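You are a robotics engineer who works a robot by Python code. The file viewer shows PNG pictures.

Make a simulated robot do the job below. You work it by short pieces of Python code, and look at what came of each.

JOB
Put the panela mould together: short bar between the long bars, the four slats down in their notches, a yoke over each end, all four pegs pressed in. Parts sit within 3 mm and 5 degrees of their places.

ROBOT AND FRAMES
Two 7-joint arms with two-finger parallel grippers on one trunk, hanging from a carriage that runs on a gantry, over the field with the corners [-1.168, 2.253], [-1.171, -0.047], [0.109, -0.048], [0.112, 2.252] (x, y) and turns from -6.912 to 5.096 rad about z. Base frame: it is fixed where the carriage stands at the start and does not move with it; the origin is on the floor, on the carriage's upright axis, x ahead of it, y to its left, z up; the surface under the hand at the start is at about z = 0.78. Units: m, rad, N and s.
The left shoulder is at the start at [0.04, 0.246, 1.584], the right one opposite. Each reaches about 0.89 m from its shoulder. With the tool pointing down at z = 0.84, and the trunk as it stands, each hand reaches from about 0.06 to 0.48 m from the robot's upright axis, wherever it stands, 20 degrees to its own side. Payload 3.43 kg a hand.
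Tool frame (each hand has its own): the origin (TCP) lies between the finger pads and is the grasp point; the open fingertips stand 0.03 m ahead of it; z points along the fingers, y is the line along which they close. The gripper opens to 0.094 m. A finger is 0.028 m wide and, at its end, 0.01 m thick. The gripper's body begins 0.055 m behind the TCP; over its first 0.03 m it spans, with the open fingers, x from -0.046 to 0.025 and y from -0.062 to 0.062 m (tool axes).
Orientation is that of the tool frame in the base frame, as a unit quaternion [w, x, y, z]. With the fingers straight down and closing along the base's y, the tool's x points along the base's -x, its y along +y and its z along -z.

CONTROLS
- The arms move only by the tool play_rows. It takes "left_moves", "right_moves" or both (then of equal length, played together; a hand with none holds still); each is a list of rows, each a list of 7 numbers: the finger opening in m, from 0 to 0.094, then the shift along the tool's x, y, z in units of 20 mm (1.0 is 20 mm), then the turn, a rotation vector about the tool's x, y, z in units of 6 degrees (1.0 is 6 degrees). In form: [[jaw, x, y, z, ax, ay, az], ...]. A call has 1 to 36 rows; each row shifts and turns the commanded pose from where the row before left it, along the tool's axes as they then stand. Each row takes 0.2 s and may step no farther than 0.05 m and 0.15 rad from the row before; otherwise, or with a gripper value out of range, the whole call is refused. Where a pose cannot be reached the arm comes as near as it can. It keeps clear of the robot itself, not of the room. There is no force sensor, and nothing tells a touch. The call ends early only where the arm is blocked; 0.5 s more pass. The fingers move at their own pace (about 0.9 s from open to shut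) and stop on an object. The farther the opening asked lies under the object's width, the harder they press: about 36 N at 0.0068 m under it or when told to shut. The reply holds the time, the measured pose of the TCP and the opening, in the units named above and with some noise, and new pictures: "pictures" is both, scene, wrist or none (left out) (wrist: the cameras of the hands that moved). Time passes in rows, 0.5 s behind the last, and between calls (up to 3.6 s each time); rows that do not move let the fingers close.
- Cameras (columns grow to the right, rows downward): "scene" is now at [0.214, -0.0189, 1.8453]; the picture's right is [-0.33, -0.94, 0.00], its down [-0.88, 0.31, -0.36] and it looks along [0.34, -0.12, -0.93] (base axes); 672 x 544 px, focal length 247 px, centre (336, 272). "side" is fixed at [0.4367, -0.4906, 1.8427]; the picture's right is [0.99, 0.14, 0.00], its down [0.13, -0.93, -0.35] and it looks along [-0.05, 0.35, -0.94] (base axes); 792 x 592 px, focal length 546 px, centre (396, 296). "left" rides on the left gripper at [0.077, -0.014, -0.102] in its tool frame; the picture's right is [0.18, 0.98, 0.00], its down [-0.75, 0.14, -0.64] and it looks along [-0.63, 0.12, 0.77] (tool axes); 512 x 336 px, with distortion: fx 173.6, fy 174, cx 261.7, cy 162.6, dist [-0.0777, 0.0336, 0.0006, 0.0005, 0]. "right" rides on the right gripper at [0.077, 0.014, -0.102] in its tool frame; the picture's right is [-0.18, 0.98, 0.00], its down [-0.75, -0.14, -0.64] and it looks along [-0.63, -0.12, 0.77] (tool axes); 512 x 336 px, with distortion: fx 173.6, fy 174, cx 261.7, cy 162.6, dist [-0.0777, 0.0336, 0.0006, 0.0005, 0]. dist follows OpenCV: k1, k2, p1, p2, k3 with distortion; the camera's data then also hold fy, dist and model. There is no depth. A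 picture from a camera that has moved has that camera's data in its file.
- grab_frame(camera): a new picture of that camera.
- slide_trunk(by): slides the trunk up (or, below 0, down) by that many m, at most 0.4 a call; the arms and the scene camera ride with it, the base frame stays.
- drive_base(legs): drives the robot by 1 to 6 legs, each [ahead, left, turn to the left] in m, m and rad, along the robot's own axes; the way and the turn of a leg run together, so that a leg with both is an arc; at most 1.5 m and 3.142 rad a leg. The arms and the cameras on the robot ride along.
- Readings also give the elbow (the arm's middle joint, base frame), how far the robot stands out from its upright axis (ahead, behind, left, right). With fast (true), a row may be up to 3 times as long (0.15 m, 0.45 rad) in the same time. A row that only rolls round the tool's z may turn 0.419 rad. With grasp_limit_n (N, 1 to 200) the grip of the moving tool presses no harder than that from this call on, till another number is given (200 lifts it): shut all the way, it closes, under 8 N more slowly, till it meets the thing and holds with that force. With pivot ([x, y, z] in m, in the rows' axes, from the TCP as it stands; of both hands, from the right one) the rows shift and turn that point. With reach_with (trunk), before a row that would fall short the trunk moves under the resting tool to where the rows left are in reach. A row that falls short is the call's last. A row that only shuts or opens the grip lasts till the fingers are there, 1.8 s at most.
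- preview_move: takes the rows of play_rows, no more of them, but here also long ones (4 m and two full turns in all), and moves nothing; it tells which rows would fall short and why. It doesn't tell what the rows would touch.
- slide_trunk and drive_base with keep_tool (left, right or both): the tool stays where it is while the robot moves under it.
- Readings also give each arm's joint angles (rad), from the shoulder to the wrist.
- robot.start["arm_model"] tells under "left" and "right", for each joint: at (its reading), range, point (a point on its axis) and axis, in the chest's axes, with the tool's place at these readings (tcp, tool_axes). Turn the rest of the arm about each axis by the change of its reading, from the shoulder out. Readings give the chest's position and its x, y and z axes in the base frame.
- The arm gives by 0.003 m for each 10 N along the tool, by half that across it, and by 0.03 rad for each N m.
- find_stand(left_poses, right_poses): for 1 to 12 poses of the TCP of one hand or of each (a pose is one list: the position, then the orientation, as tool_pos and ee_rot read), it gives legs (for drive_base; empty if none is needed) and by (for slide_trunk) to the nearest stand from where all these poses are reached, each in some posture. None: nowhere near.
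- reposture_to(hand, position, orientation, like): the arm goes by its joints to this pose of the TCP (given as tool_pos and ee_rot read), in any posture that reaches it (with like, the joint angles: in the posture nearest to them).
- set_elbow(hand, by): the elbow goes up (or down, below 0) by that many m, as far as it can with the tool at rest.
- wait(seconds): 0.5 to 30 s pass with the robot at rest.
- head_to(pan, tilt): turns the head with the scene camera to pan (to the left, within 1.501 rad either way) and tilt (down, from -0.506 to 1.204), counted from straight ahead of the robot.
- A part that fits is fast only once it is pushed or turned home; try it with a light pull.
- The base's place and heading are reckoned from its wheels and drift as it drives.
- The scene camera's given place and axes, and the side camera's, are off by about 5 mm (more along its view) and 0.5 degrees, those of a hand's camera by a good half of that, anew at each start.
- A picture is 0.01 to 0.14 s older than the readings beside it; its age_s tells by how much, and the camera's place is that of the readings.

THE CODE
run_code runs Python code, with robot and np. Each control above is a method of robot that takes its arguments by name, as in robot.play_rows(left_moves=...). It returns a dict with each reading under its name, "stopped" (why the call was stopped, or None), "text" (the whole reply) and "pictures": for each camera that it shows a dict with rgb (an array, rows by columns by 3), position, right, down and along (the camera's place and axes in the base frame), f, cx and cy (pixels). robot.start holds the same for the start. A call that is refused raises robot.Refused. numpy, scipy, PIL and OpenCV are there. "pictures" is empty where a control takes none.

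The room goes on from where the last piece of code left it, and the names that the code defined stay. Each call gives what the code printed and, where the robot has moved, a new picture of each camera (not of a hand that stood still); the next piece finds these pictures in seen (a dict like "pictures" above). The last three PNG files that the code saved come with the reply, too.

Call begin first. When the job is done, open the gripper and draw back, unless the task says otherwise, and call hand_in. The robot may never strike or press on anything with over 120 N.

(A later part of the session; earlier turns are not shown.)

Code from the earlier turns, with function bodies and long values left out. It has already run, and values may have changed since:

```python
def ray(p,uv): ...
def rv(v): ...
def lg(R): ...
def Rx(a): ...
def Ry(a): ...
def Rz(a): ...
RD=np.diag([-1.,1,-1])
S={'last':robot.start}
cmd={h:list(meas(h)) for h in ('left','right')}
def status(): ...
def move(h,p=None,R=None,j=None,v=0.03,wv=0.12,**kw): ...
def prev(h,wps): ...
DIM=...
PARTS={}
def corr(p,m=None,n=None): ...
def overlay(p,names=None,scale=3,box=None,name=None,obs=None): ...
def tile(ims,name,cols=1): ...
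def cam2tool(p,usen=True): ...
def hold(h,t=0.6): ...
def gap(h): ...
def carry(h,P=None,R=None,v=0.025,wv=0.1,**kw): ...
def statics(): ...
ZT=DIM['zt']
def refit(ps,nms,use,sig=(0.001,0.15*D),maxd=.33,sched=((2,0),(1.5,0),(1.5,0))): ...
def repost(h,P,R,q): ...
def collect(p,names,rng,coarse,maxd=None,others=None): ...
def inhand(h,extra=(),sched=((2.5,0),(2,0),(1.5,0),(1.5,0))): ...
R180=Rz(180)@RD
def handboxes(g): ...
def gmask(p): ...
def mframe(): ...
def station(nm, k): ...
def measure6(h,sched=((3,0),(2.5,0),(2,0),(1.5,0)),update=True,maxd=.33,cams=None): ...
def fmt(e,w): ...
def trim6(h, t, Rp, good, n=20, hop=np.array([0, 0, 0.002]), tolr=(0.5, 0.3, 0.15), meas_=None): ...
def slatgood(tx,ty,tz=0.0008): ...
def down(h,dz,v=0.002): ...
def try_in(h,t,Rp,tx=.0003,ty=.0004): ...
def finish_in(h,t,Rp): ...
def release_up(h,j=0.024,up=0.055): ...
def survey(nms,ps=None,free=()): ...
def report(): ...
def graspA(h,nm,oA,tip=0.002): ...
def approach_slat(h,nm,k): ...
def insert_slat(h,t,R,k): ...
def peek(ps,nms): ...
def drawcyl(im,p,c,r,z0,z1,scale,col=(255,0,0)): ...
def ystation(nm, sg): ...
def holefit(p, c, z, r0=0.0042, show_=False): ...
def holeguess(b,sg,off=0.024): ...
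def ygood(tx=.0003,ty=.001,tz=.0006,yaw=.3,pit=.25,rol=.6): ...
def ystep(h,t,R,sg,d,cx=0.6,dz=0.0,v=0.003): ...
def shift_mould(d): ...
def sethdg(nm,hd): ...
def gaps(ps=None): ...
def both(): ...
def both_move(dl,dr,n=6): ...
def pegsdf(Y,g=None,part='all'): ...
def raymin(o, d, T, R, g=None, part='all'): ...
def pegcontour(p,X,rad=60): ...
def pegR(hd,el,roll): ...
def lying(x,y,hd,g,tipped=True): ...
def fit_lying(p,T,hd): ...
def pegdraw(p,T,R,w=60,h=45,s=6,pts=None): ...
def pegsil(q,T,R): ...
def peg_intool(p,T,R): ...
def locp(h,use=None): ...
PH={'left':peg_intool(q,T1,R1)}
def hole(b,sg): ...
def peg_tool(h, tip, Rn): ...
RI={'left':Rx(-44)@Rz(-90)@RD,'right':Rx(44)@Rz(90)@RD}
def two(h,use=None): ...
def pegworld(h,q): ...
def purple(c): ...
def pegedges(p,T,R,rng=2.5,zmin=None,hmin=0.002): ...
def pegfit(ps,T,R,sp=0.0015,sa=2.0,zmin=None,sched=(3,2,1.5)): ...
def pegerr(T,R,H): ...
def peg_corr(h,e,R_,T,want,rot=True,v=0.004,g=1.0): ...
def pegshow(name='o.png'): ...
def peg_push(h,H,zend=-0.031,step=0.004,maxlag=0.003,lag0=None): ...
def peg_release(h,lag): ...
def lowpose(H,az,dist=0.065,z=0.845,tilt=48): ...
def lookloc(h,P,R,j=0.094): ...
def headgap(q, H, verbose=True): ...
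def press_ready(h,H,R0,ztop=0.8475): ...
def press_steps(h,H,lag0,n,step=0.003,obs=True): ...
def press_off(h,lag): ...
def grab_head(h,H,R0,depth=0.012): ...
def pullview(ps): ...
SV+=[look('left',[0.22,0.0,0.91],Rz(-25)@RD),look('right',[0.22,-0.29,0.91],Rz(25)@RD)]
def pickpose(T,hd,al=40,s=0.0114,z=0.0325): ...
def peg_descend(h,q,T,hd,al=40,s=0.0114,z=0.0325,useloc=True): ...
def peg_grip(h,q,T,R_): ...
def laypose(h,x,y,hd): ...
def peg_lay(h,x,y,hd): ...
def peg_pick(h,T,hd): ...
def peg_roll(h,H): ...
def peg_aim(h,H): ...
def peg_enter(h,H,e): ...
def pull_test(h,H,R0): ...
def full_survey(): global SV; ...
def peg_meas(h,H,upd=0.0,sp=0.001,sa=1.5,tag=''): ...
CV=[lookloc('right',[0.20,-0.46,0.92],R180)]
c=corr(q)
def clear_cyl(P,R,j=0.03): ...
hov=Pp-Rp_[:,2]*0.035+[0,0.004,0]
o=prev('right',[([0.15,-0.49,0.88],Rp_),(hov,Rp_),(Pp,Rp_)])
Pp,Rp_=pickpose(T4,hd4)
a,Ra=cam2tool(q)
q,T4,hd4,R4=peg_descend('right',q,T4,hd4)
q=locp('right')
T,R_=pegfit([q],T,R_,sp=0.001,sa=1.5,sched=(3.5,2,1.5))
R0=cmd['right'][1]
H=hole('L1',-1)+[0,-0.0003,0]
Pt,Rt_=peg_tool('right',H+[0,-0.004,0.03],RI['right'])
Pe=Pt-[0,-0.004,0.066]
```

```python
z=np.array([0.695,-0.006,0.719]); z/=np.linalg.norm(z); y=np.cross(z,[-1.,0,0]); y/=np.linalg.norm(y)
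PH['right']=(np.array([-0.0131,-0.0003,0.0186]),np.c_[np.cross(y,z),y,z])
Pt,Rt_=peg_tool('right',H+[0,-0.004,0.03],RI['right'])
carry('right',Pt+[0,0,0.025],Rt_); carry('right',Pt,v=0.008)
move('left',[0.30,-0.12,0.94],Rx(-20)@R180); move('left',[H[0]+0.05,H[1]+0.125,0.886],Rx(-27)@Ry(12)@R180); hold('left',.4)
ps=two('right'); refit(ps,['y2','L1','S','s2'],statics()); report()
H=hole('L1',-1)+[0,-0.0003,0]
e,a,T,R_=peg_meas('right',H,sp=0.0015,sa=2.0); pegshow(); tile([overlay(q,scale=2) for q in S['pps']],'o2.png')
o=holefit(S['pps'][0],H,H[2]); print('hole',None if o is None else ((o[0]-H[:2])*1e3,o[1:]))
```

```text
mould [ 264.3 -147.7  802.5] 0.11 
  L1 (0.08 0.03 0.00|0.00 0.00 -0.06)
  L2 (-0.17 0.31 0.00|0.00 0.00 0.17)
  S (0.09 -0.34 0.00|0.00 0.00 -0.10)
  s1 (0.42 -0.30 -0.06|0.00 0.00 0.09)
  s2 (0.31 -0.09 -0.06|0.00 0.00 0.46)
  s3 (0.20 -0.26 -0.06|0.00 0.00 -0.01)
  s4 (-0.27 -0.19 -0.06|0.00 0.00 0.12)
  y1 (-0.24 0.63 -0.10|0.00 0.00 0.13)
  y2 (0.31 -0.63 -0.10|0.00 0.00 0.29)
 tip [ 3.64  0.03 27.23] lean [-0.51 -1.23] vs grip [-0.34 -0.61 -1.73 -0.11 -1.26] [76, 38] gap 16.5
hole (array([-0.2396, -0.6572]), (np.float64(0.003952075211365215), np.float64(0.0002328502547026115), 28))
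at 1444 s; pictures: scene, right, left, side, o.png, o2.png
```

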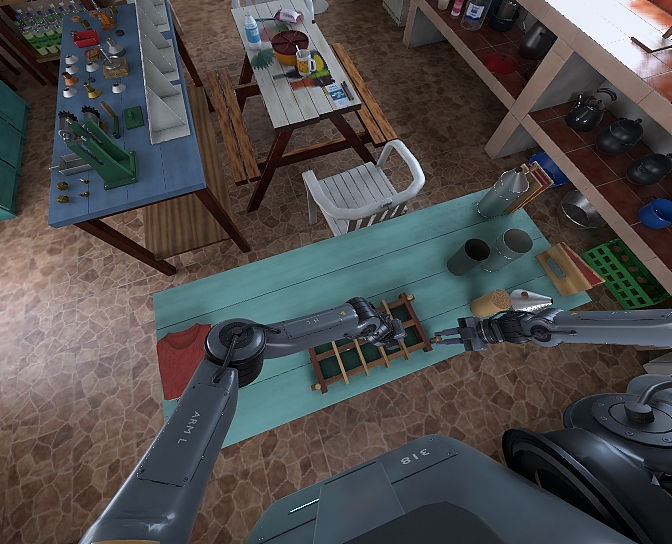

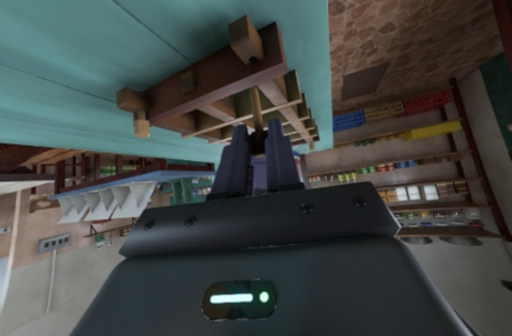

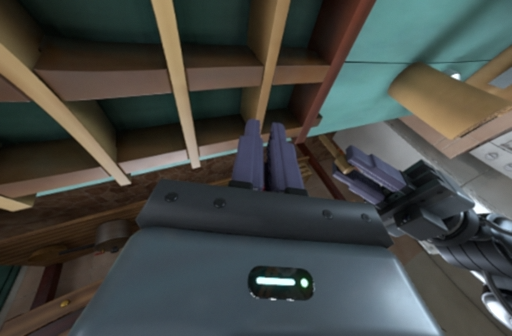

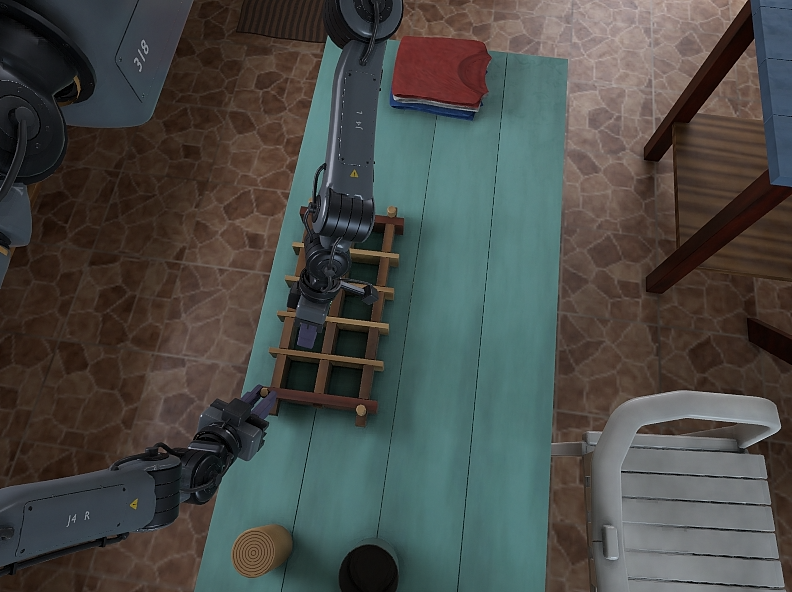

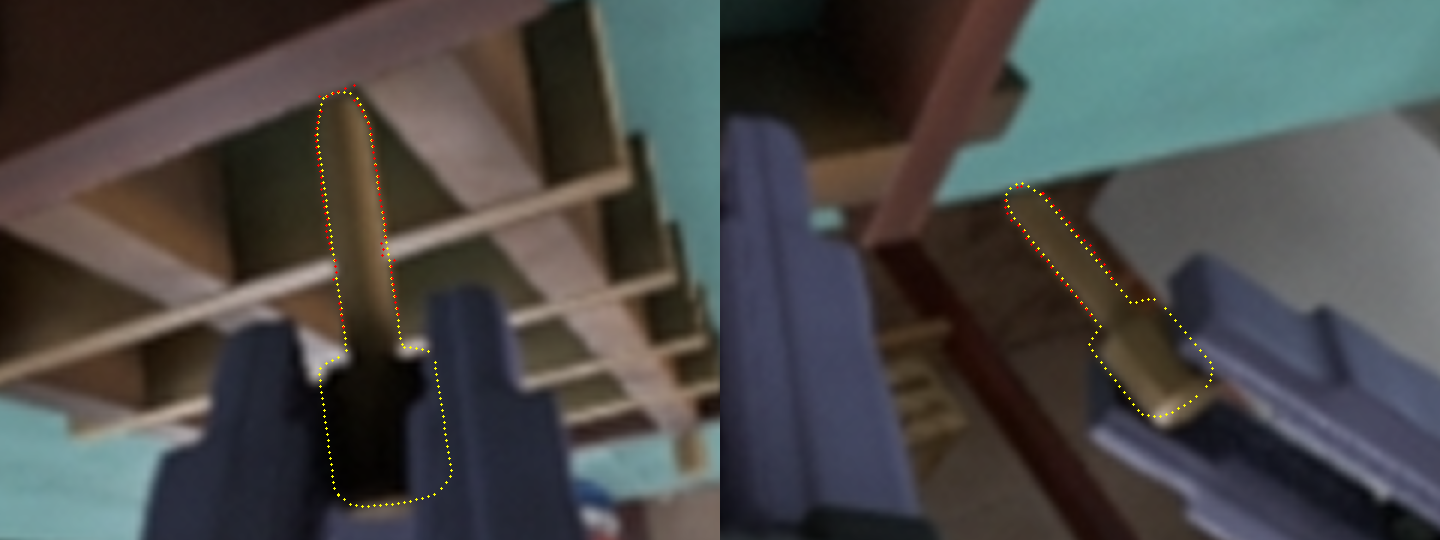

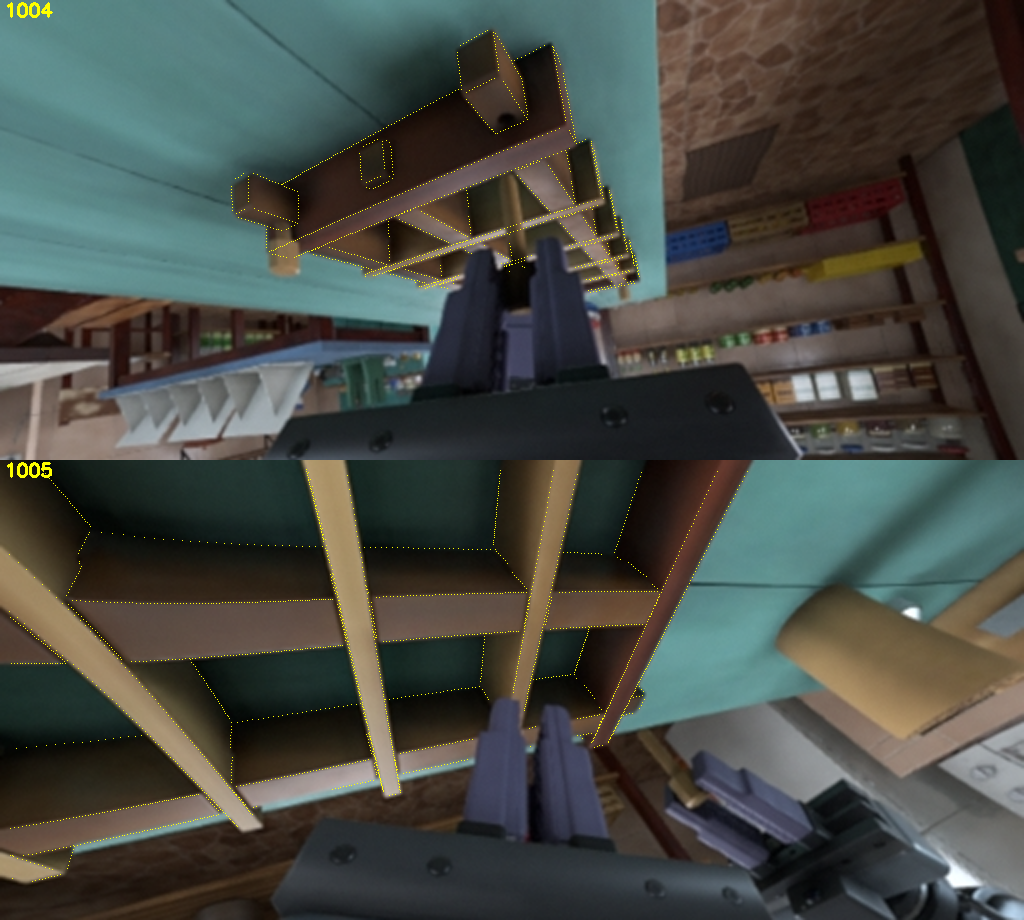

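```python
PH['right']=peg_intool(S['pps'][0],*S['pT']); H=H+[-0.0002,-0.0005,0]
e=peg_aim('right',H)
```

```text
tip [ 3.77  0.44 27.17] lean [-0.62 -1.27] vs grip [-0.08 -0.11 -0.06  0.09 -0.06] [77, 38] gap 16.5
hole (array([-0.0476, -0.2332]), (np.float64(0.0038874547476473917), np.float64(0.00020978018227745904), 28))
 tip [-0.06 -1.63 15.85] lean [-0.03 -0.38] vs grip [-0.03  0.03  0.54  0.24 -0.22] [63, 35] gap 16.5
 tip [-0.36 -0.06  3.2 ] lean [ 0.19 -0.34] vs grip [ 0.05  0.15 -0.01  0.04 -0.15] [63, 21] gap 16.5
at 1447 s; pictures: scene, right, side, o2.png, o.png
```

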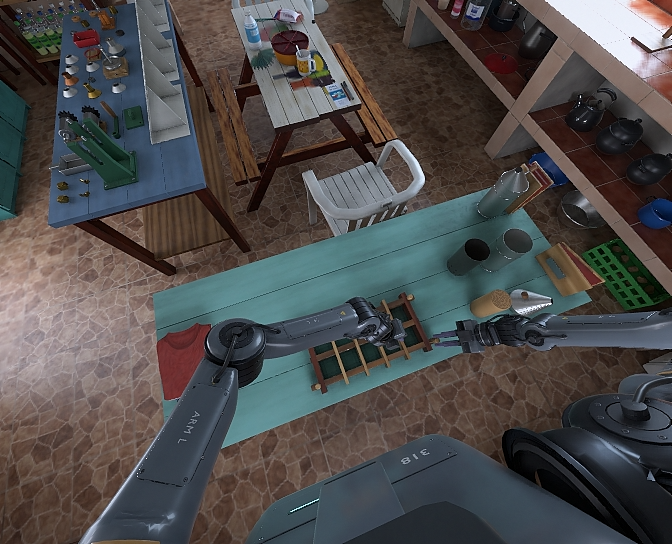

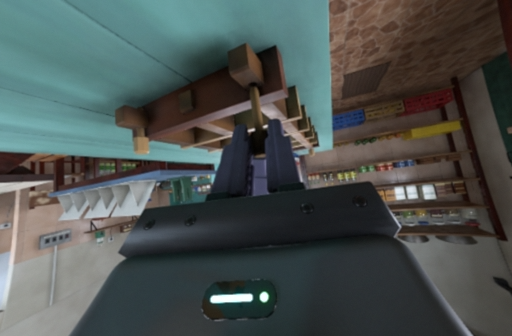

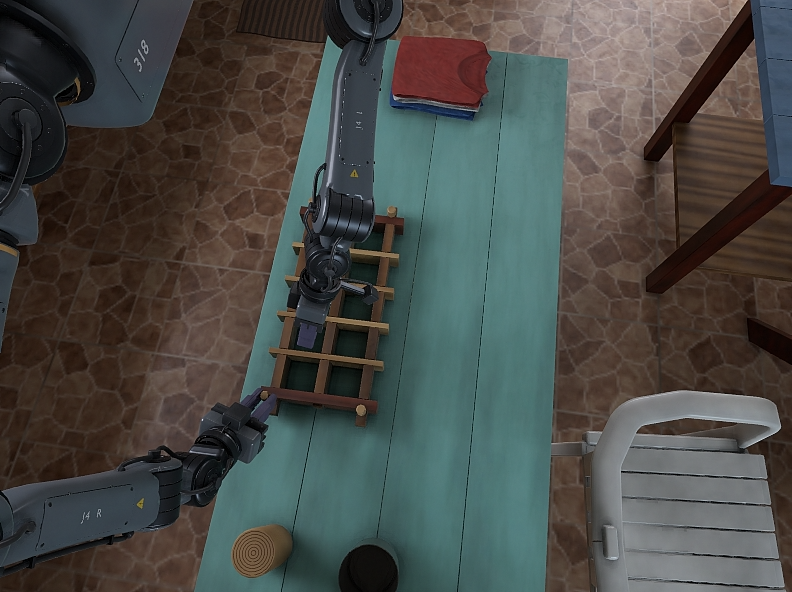

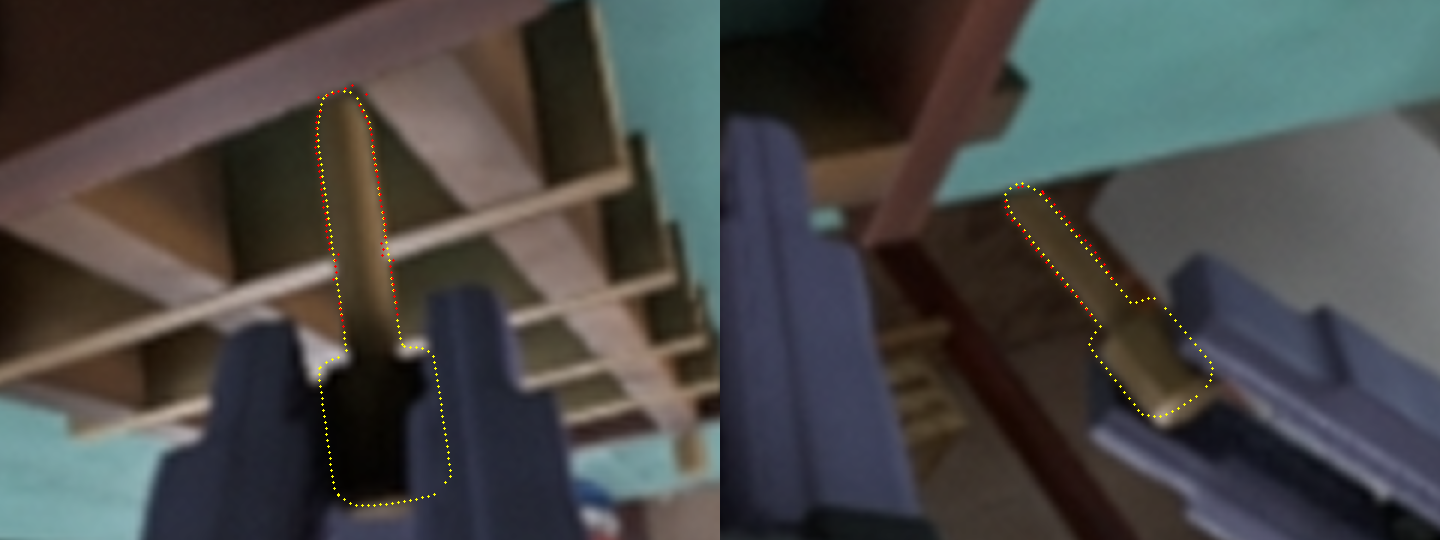

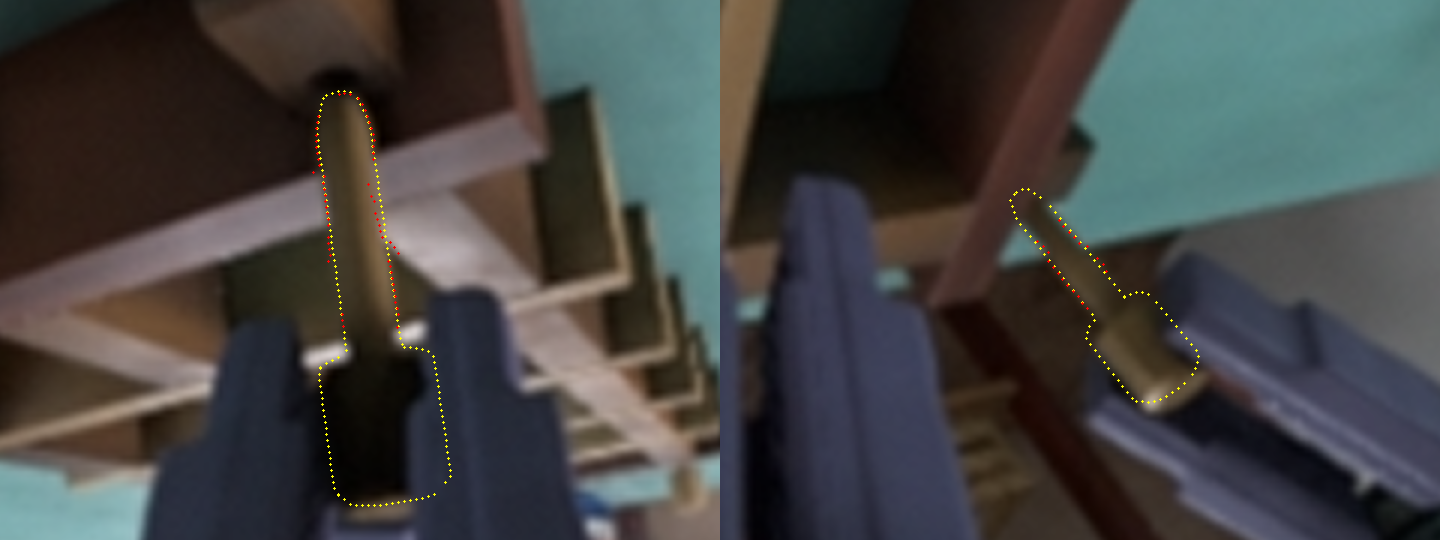

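```python
e,lag=peg_enter('right',H,e); pegshow()
```

```text
tip [-0.77 -0.02 -3.83] lean [-1.16 -0.87] vs grip [-0.15  0.35  0.24  1.22 -1.04] [46, 15] gap 16.5
lag [-0.5377 -0.1888 -0.0817]
tip [-0.9  0.2 -8.1] lean [-1.9 -0.8] vs grip [-0.46  0.48  0.01  1.92 -1.13] lag [-0.3 -0.1 -0.2] obs n [-0.4 -1.2 -0.2] gap 16.5
tip [ -0.7   0.3 -12.6] lean [-2.  -0.1] vs grip [-0.79  0.53  0.02  2.21 -0.56] lag [ 0.2 -0.  -0.6] obs n [-0.4 -1.2 -0.1] gap 16.5
tip [ -1.2   0.2 -15.8] lean [-2.4  0.7] vs grip [-1.3   0.2   0.03  2.8   0.14] lag [0.2 0.2 0.2] obs n [-0.4 -1.3 -0.1] gap 16.5
tip [ -1.4   0.4 -19.7] lean [-2.5  0.7] vs grip [-1.61  0.23  0.03  2.92  0.18] lag [0.3 0.4 0.3] obs n [-0.4 -1.3 -0.1] gap 16.5
at 1454 s; pictures: scene, right, side, o.png
```

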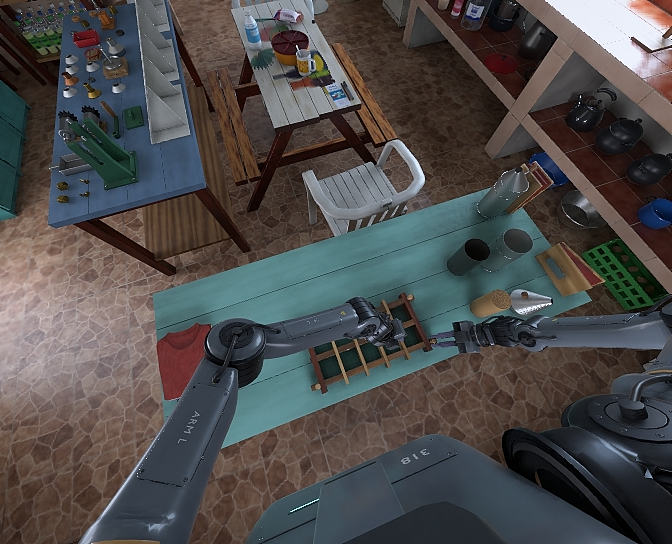

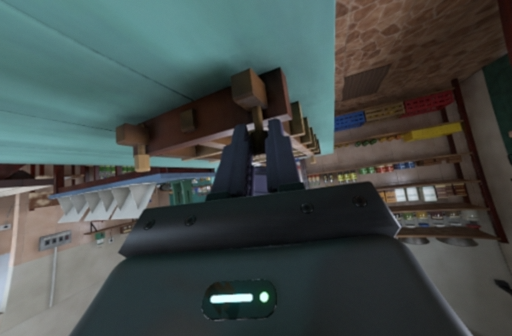

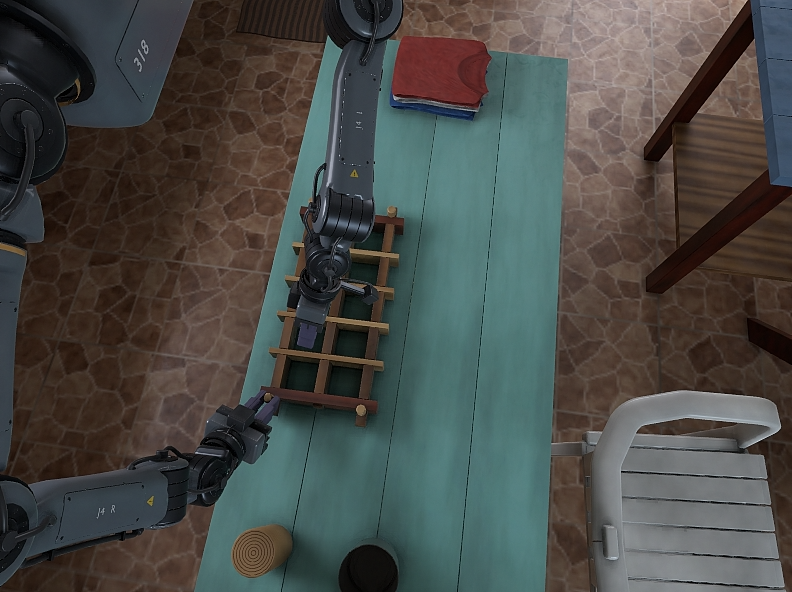

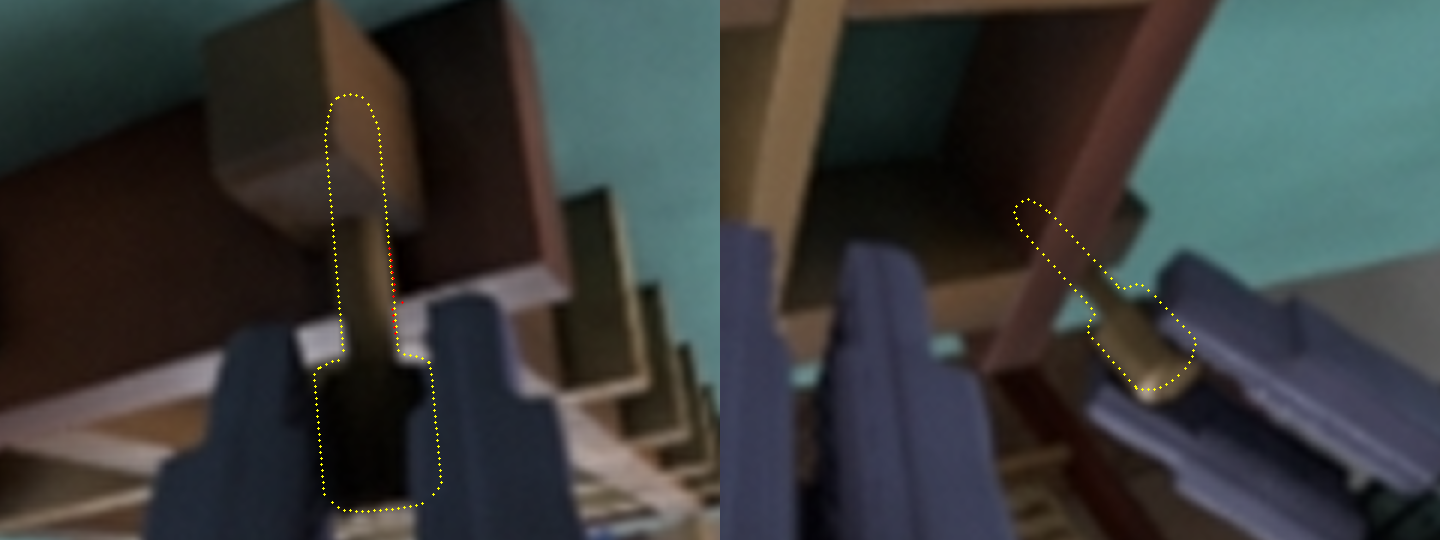

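```python
h='right'; lag0=S['lag0']
for i in range(6):
    move(h,cmd[h][0]-[0,0,0.0035],v=0.002); hold(h,.4); ps=two(h); T,R_=pegworld(h,ps[0]); S['pps']=ps; S['pT']=(T,R_); S['pegE']=[np.zeros((0,3))]*2
    e,a=pegerr(T,R_,H); a_,Ra=cam2tool(ps[0]); lag=a_-cmd[h][0]-lag0
    print('tip',np.round(e*1e3,1),'lag',np.round(lag*1e3,1),'obs n',np.round(ps[1]['n'][:3]*1e3,1),'gap %.1f'%(gap(h)*1e3))
    if lag[2]>0.004: break
pegshow()
```

```text
tip [  0.3   0.4 -24.3] lag [ 0.4  0.6 -0.8] obs n [-0.4 -1.2 -0.2] gap 16.5
tip [ -0.1   0.2 -26.9] lag [-0.1  0.1 -0. ] obs n [-0.5 -1.2 -0.1] gap 16.5
tip [  0.   -0.3 -30.4] lag [0.2 0.1 0.2] obs n [-0.6 -1.  -0.1] gap 16.5
tip [  0.3   0.  -30.4] lag [ 0.5 -0.2  3.4] obs n [-0.6 -1.2 -0. ] gap 16.2
tip [  0.6   0.5 -30.5] lag [ 0.6 -0.2  6.6] obs n [ 1.  -1.2  0.1] gap 16.2
at 1460 s; pictures: scene, right, side, o.png
```

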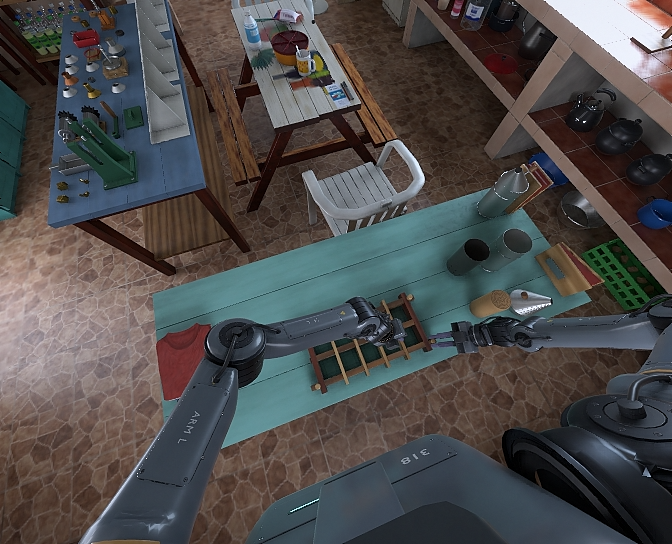

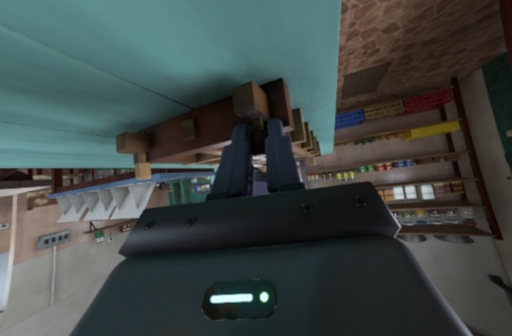

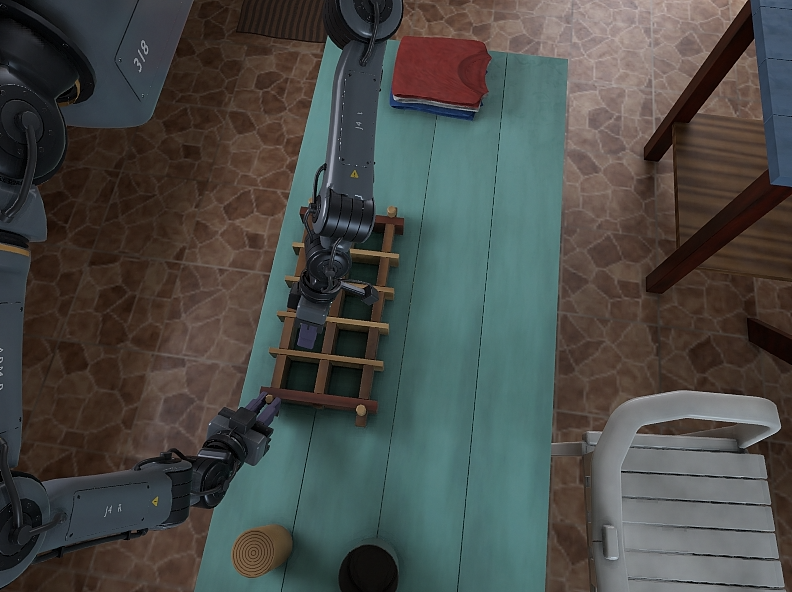

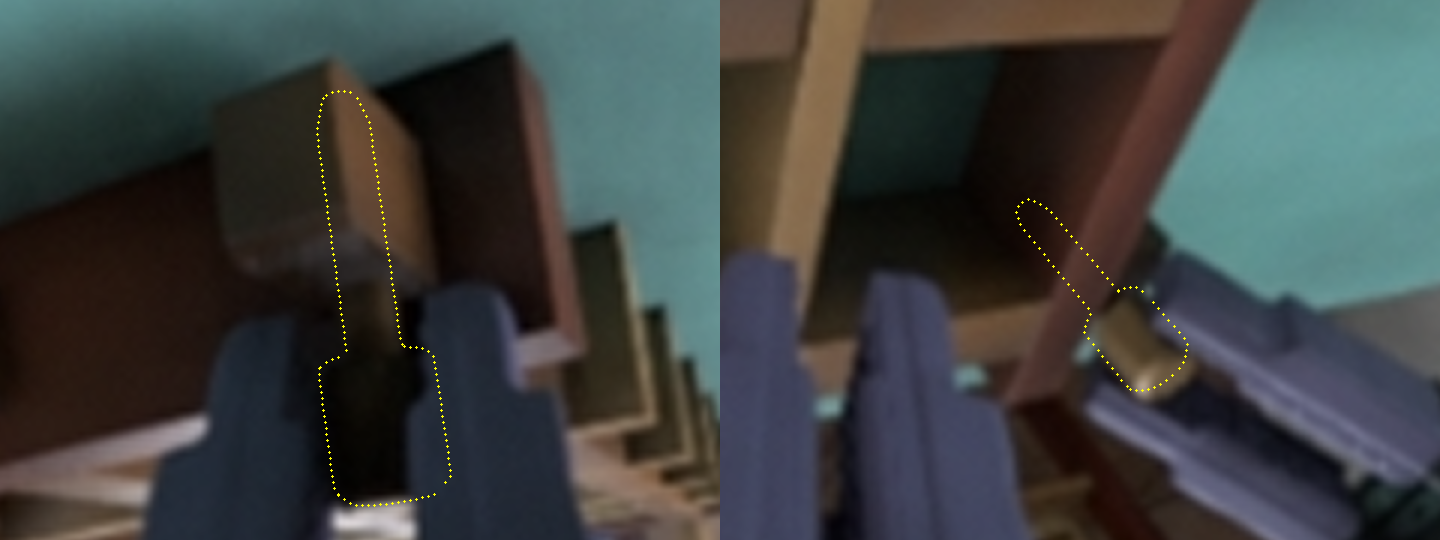

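```python
q=peg_release('right',lag)
q=lookloc('right',cmd['right'][0]-[0,0,0.016],cmd['right'][1],j=0.05); headgap(q,H)
move('left',[H[0]+0.05,H[1]+0.175,0.89],Rx(-27)@Ry(12)@R180)
move('right',cmd['right'][0]+[0,0.02,0.06])
q,lag0=press_ready('right',H,Rz(130)@RD)
ps,lag=press_steps('right',H,lag0,4,step=0.0038)
```

```text
head rim above yoke top, mm [2.1 2.3 2.3 2. ]
above head [ 0.4 -0.4  1.9] gap 0.0
tip over yoke 22.1 xy [ 0.2 -0.2] lag [-0.2  0.2  1.3] ~4 N obs n [ 0.5 -1.9  0.3 -0.3  2.2 -5.6] gap 0.0 None
tip over yoke 22.0 xy [ 0.5 -0.1] lag [0.1 0.3 4.9] ~16 N obs n [ 0.5 -1.9  0.2 -0.4  2.2 -6. ] gap 0.0 None
tip over yoke 21.8 xy [ 0.7 -0.2] lag [0.3 0.2 8.6] ~29 N obs n [-0.4 -1.3 -1.4  0.5 -0.4 -6.2] gap 0.0 None
tip over yoke 21.8 xy [ 0.9 -0.2] lag [ 0.5  0.2 12.3] ~41 N obs n [-0.6 -1.1 -1.5 -0.5 -2.  -5.7] gap 0.0 None
at 1479 s; pictures: scene, right, left, side, o.png
```

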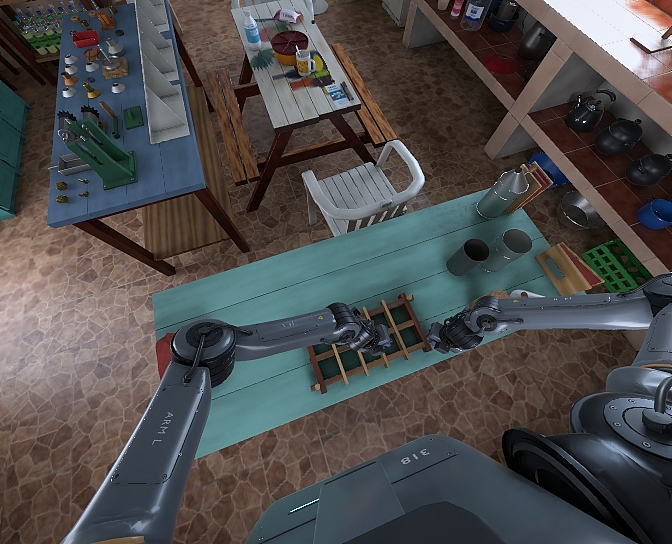

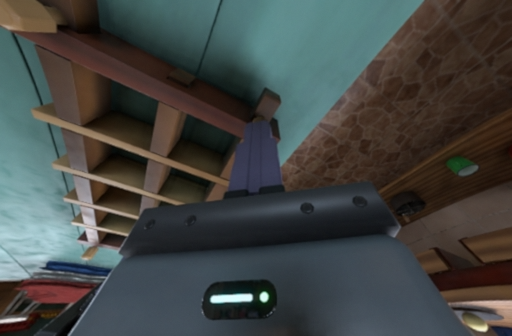

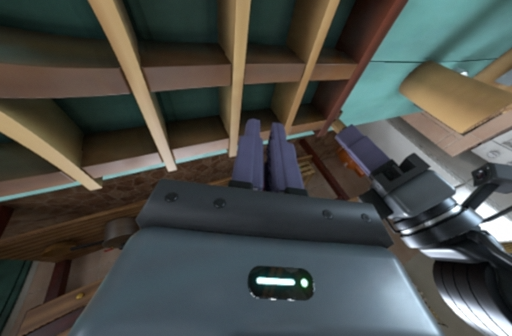

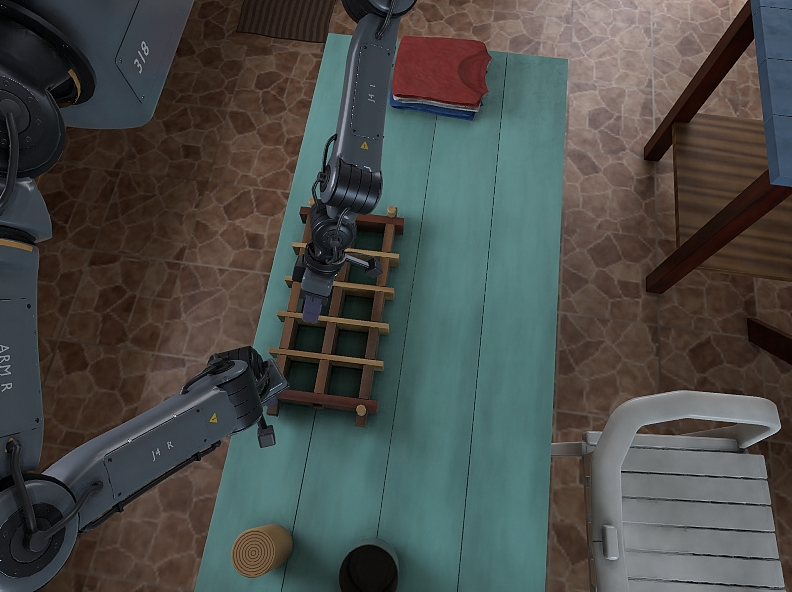

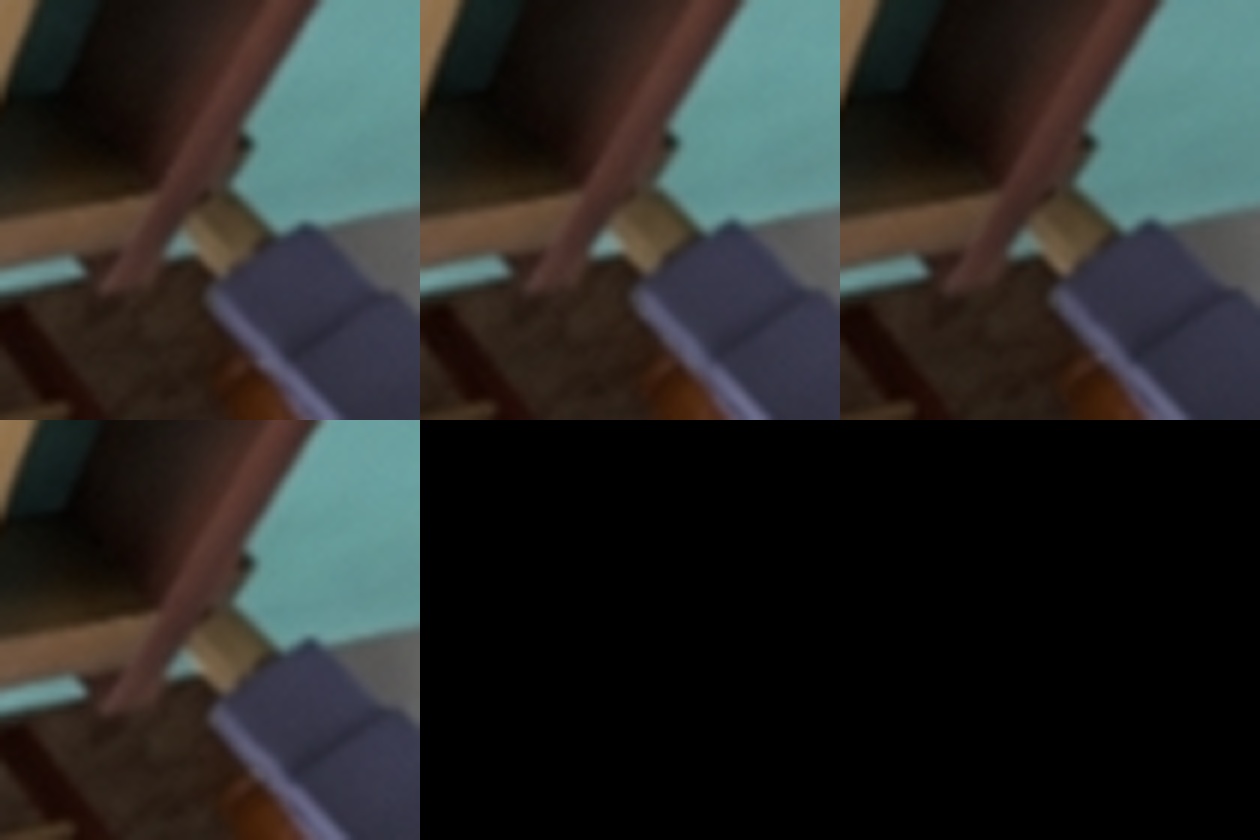

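```python
press_off('right',lag); pull_test('right',H,Rz(130)@RD)
move('right',cmd['right'][0]+[0,0,0.02]); move('left',[0.28,-0.08,0.94],Rx(-10)@R180)
full_survey()
tile([overlay(q,scale=2) for q in SV],'o2.png',cols=2)
```

```text
at head [0.4 0.3 0.1]
gap 0.0158
obs n [-0.2 -2.1 -0.1  1.3  2.1 -7.1]
rise vs mould [-0.  -0.1  0.5] by reading [-0.1  0.1  0.5] obs n [-0.3 -2.2  0.1  1.8  0.3 -6.8]
rise vs mould [-0.2 -0.4  1.1] by reading [ 1.4 -1.7  3.4] obs n [-1.1 -3.   0.2  5.6 -3.8 -8.7]
mould [ 263.9 -147.4  802.5] 0.46 
  L1 (0.18 -0.38 0.00|0.00 0.00 -0.02)
  L2 (-0.20 1.06 0.00|0.00 0.00 0.13)
  S (0.02 -0.67 0.00|0.00 0.00 -0.11)
  s1 (0.27 -0.32 -0.06|0.00 0.00 0.52)
  s2 (-0.25 -0.24 -0.06|0.00 0.00 0.57)
  s3 (0.27 -0.29 -0.06|0.00 0.00 0.47)
  s4 (-0.15 -0.24 -0.06|0.00 0.00 0.49)
  y1 (0.04 0.96 -0.10|0.00 0.00 0.36)
  y2 (0.18 -1.01 -0.10|0.00 0.00 0.52)
[[0.81, 1.63, 0.42], [1.38, 0.34, 1.32]]
at 1512 s; pictures: scene, right, left, side, o.png
```

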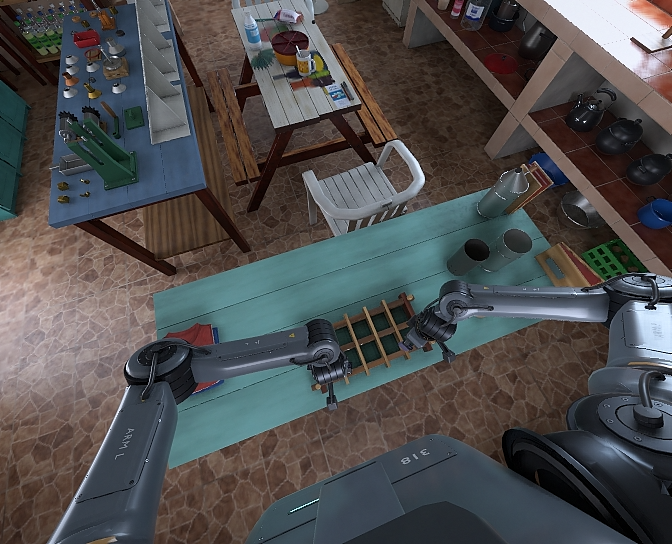

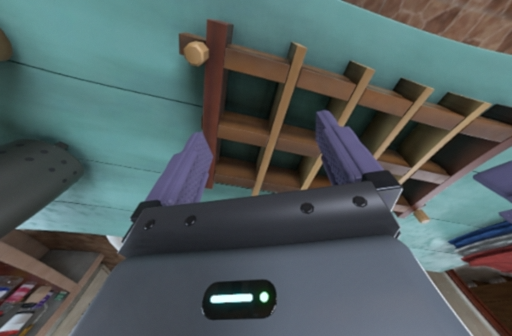

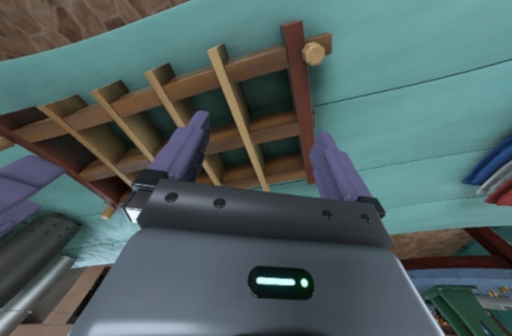

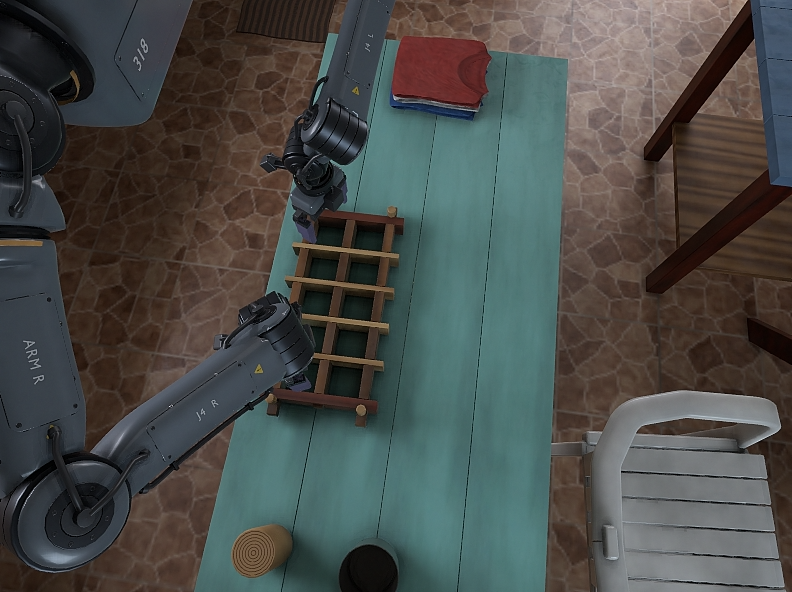

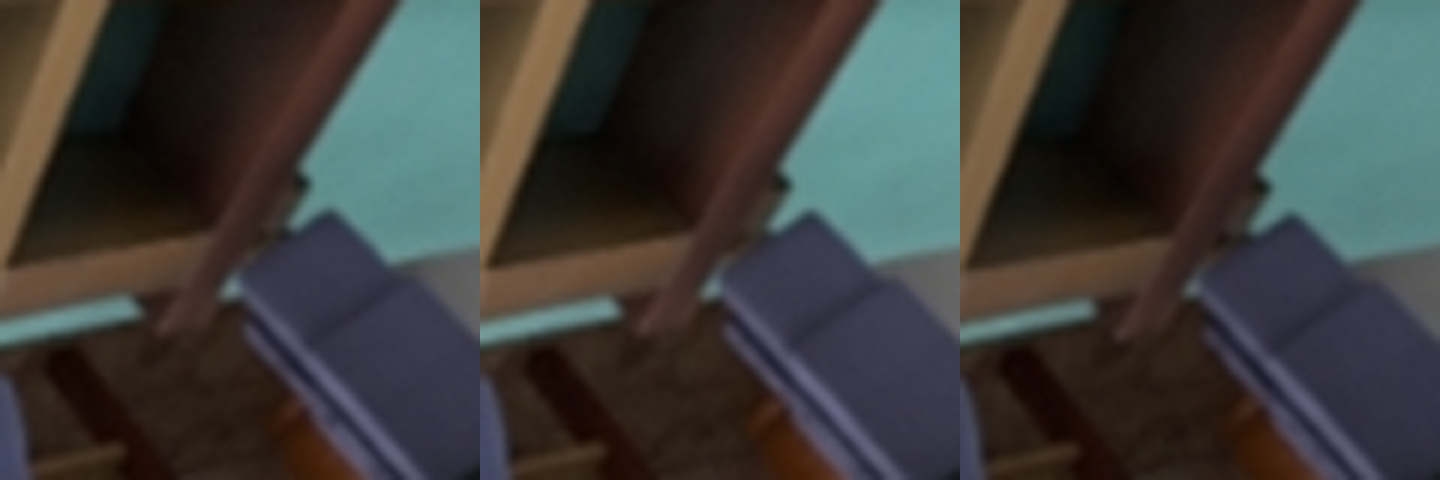

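```python
H=hole('L2',1)+[0,0.0003,0]
move('right',[0.28,-0.25,0.93],Rz(100)@RD,j=0.0); move('left',[0.28,0.05,0.93],Rz(-100)@RD,j=0.034)
move('left',[H[0],H[1],0.895],Rz(-150)@RD)
B=PARTS['L2']['t']+[0,0.055,0]; B[2]=ZT+DIM['bH']+0.03
move('right',B+[0,0,0.03],Rz(150)@RD); hold('right',.4)
for dz in (0.006,0.001):
    q=locp('right'); a,_=cam2tool(q); move('right',cmd['right'][0]+B+[0,0,dz]-a,v=0.005); hold('right',.4)
q=locp('right'); a,_=cam2tool(q); lr=a-cmd['right'][0]; print('over bar',np.round((a-B)*1e3,1))
move('right',cmd['right'][0]-[0,0,(a-B)[2]+0.005],v=0.002); hold('right',.4); q=locp('right'); a,_=cam2tool(q); print('hold-down lag',np.round((a-cmd['right'][0]-lr)*1e3,1))
grab_head('left',H,Rz(-150)@RD)
q=locp('left'); a0,_=cam2tool(q); c0_=cmd['left'][0].copy()
for i in range(2):
    move('left',cmd['left'][0]+[0,0,0.0014],v=0.002); hold('left',.6); q=locp('left'); a,_=cam2tool(q)
    print('asked',np.round((cmd['left'][0]-c0_)[2]*1e3,1),'rise vs mould',np.round((a-a0)*1e3,1),'gap',gap('left'))
```

```text
over bar [-0.2  0.7  1.3]
hold-down lag [ 0.4 -0.2  4.7]
at head [-0.1 -0.1  1.1]
gap 0.0153
asked 1.4 rise vs mould [-0.5 -0.1  0.1] gap 0.0153
asked 2.8 rise vs mould [-0.7 -0.1  0.2] gap 0.0154
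at 1535 s; pictures: scene, right, left, side
```

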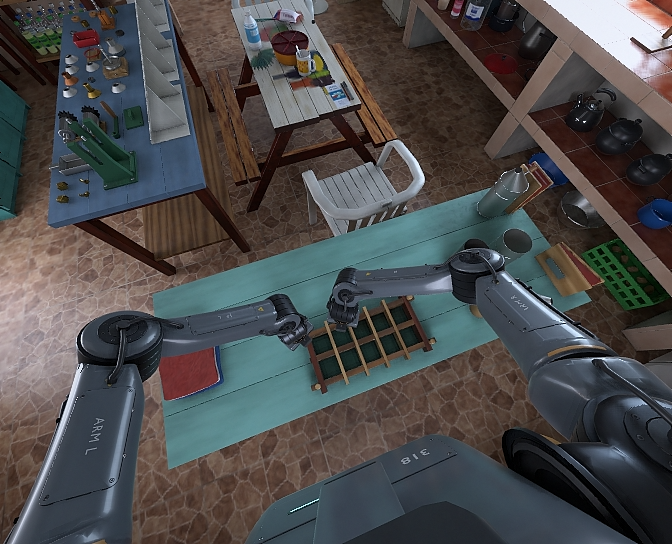

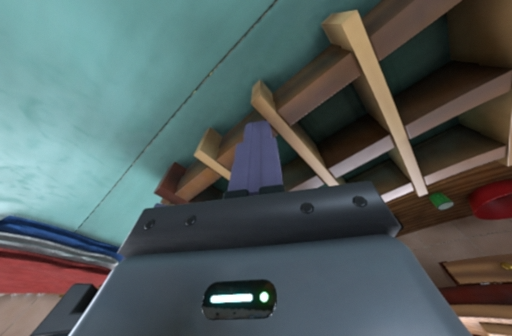

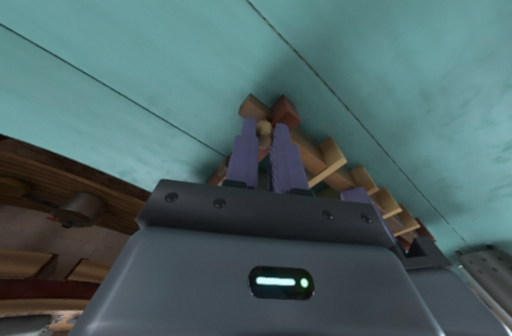

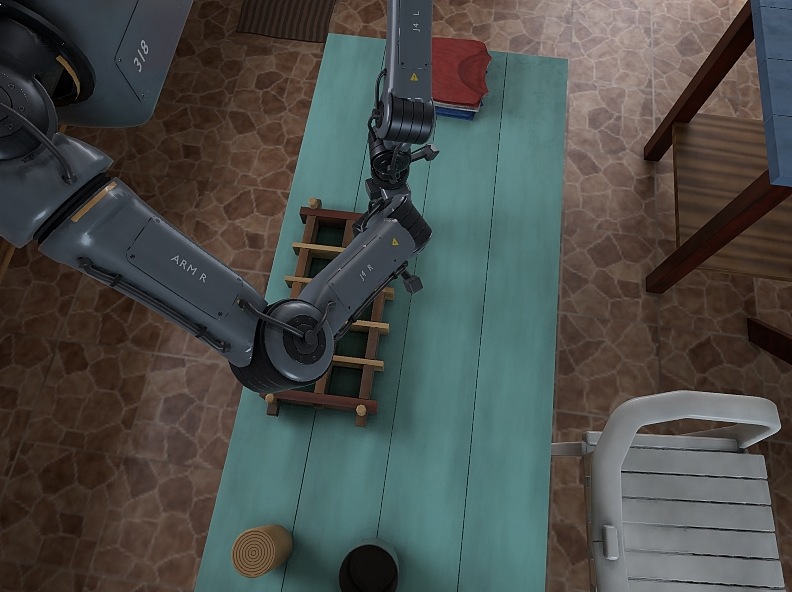

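```python
move('left',cmd['left'][0]-[0,0,0.0032],v=0.002); hold('left',.4)
move('right',cmd['right'][0]+[0,0,0.007],v=0.003); move('right',cmd['right'][0]+[0,0,0.05]); move('right',[0.36,-0.14,0.915],R180,j=0.094); hold('right',.4)
ps=survey(['L2']); report()
move('left',cmd['left'][0]+[0,-0.0014,0],v=0.002); hold('left',.6)
ps=survey(['L2']); report()
```

```text
mould [ 264.  -147.3  802.5] 0.47 
  L1 (0.03 -0.43 0.00|0.00 0.00 -0.03)
  L2 (0.09 1.16 0.00|0.00 0.00 0.15)
  S (-0.12 -0.73 0.00|0.00 0.00 -0.12)
  s1 (0.12 -0.38 -0.06|0.00 0.00 0.51)
  s2 (-0.41 -0.30 -0.06|0.00 0.00 0.56)
  s3 (0.13 -0.35 -0.06|0.00 0.00 0.46)
  s4 (-0.27 -0.30 -0.06|0.00 0.00 0.48)
  y1 (-0.07 0.90 -0.10|0.00 0.00 0.35)
  y2 (-0.00 -1.07 -0.10|0.00 0.00 0.51)
mould [ 264.  -147.3  802.5] 0.47 
  L1 (0.04 -0.42 0.00|0.00 0.00 -0.03)
  L2 (0.08 1.15 0.00|0.00 0.00 0.15)
  S (-0.12 -0.73 0.00|0.00 0.00 -0.12)
  s1 (0.13 -0.37 -0.06|0.00 0.00 0.51)
  s2 (-0.41 -0.29 -0.06|0.00 0.00 0.56)
  s3 (0.13 -0.34 -0.06|0.00 0.00 0.46)
  s4 (-0.27 -0.29 -0.06|0.00 0.00 0.49)
  y1 (-0.07 0.91 -0.10|0.00 0.00 0.36)
  y2 (0.00 -1.06 -0.10|0.00 0.00 0.51)
at 1541 s; pictures: scene, right, side
```

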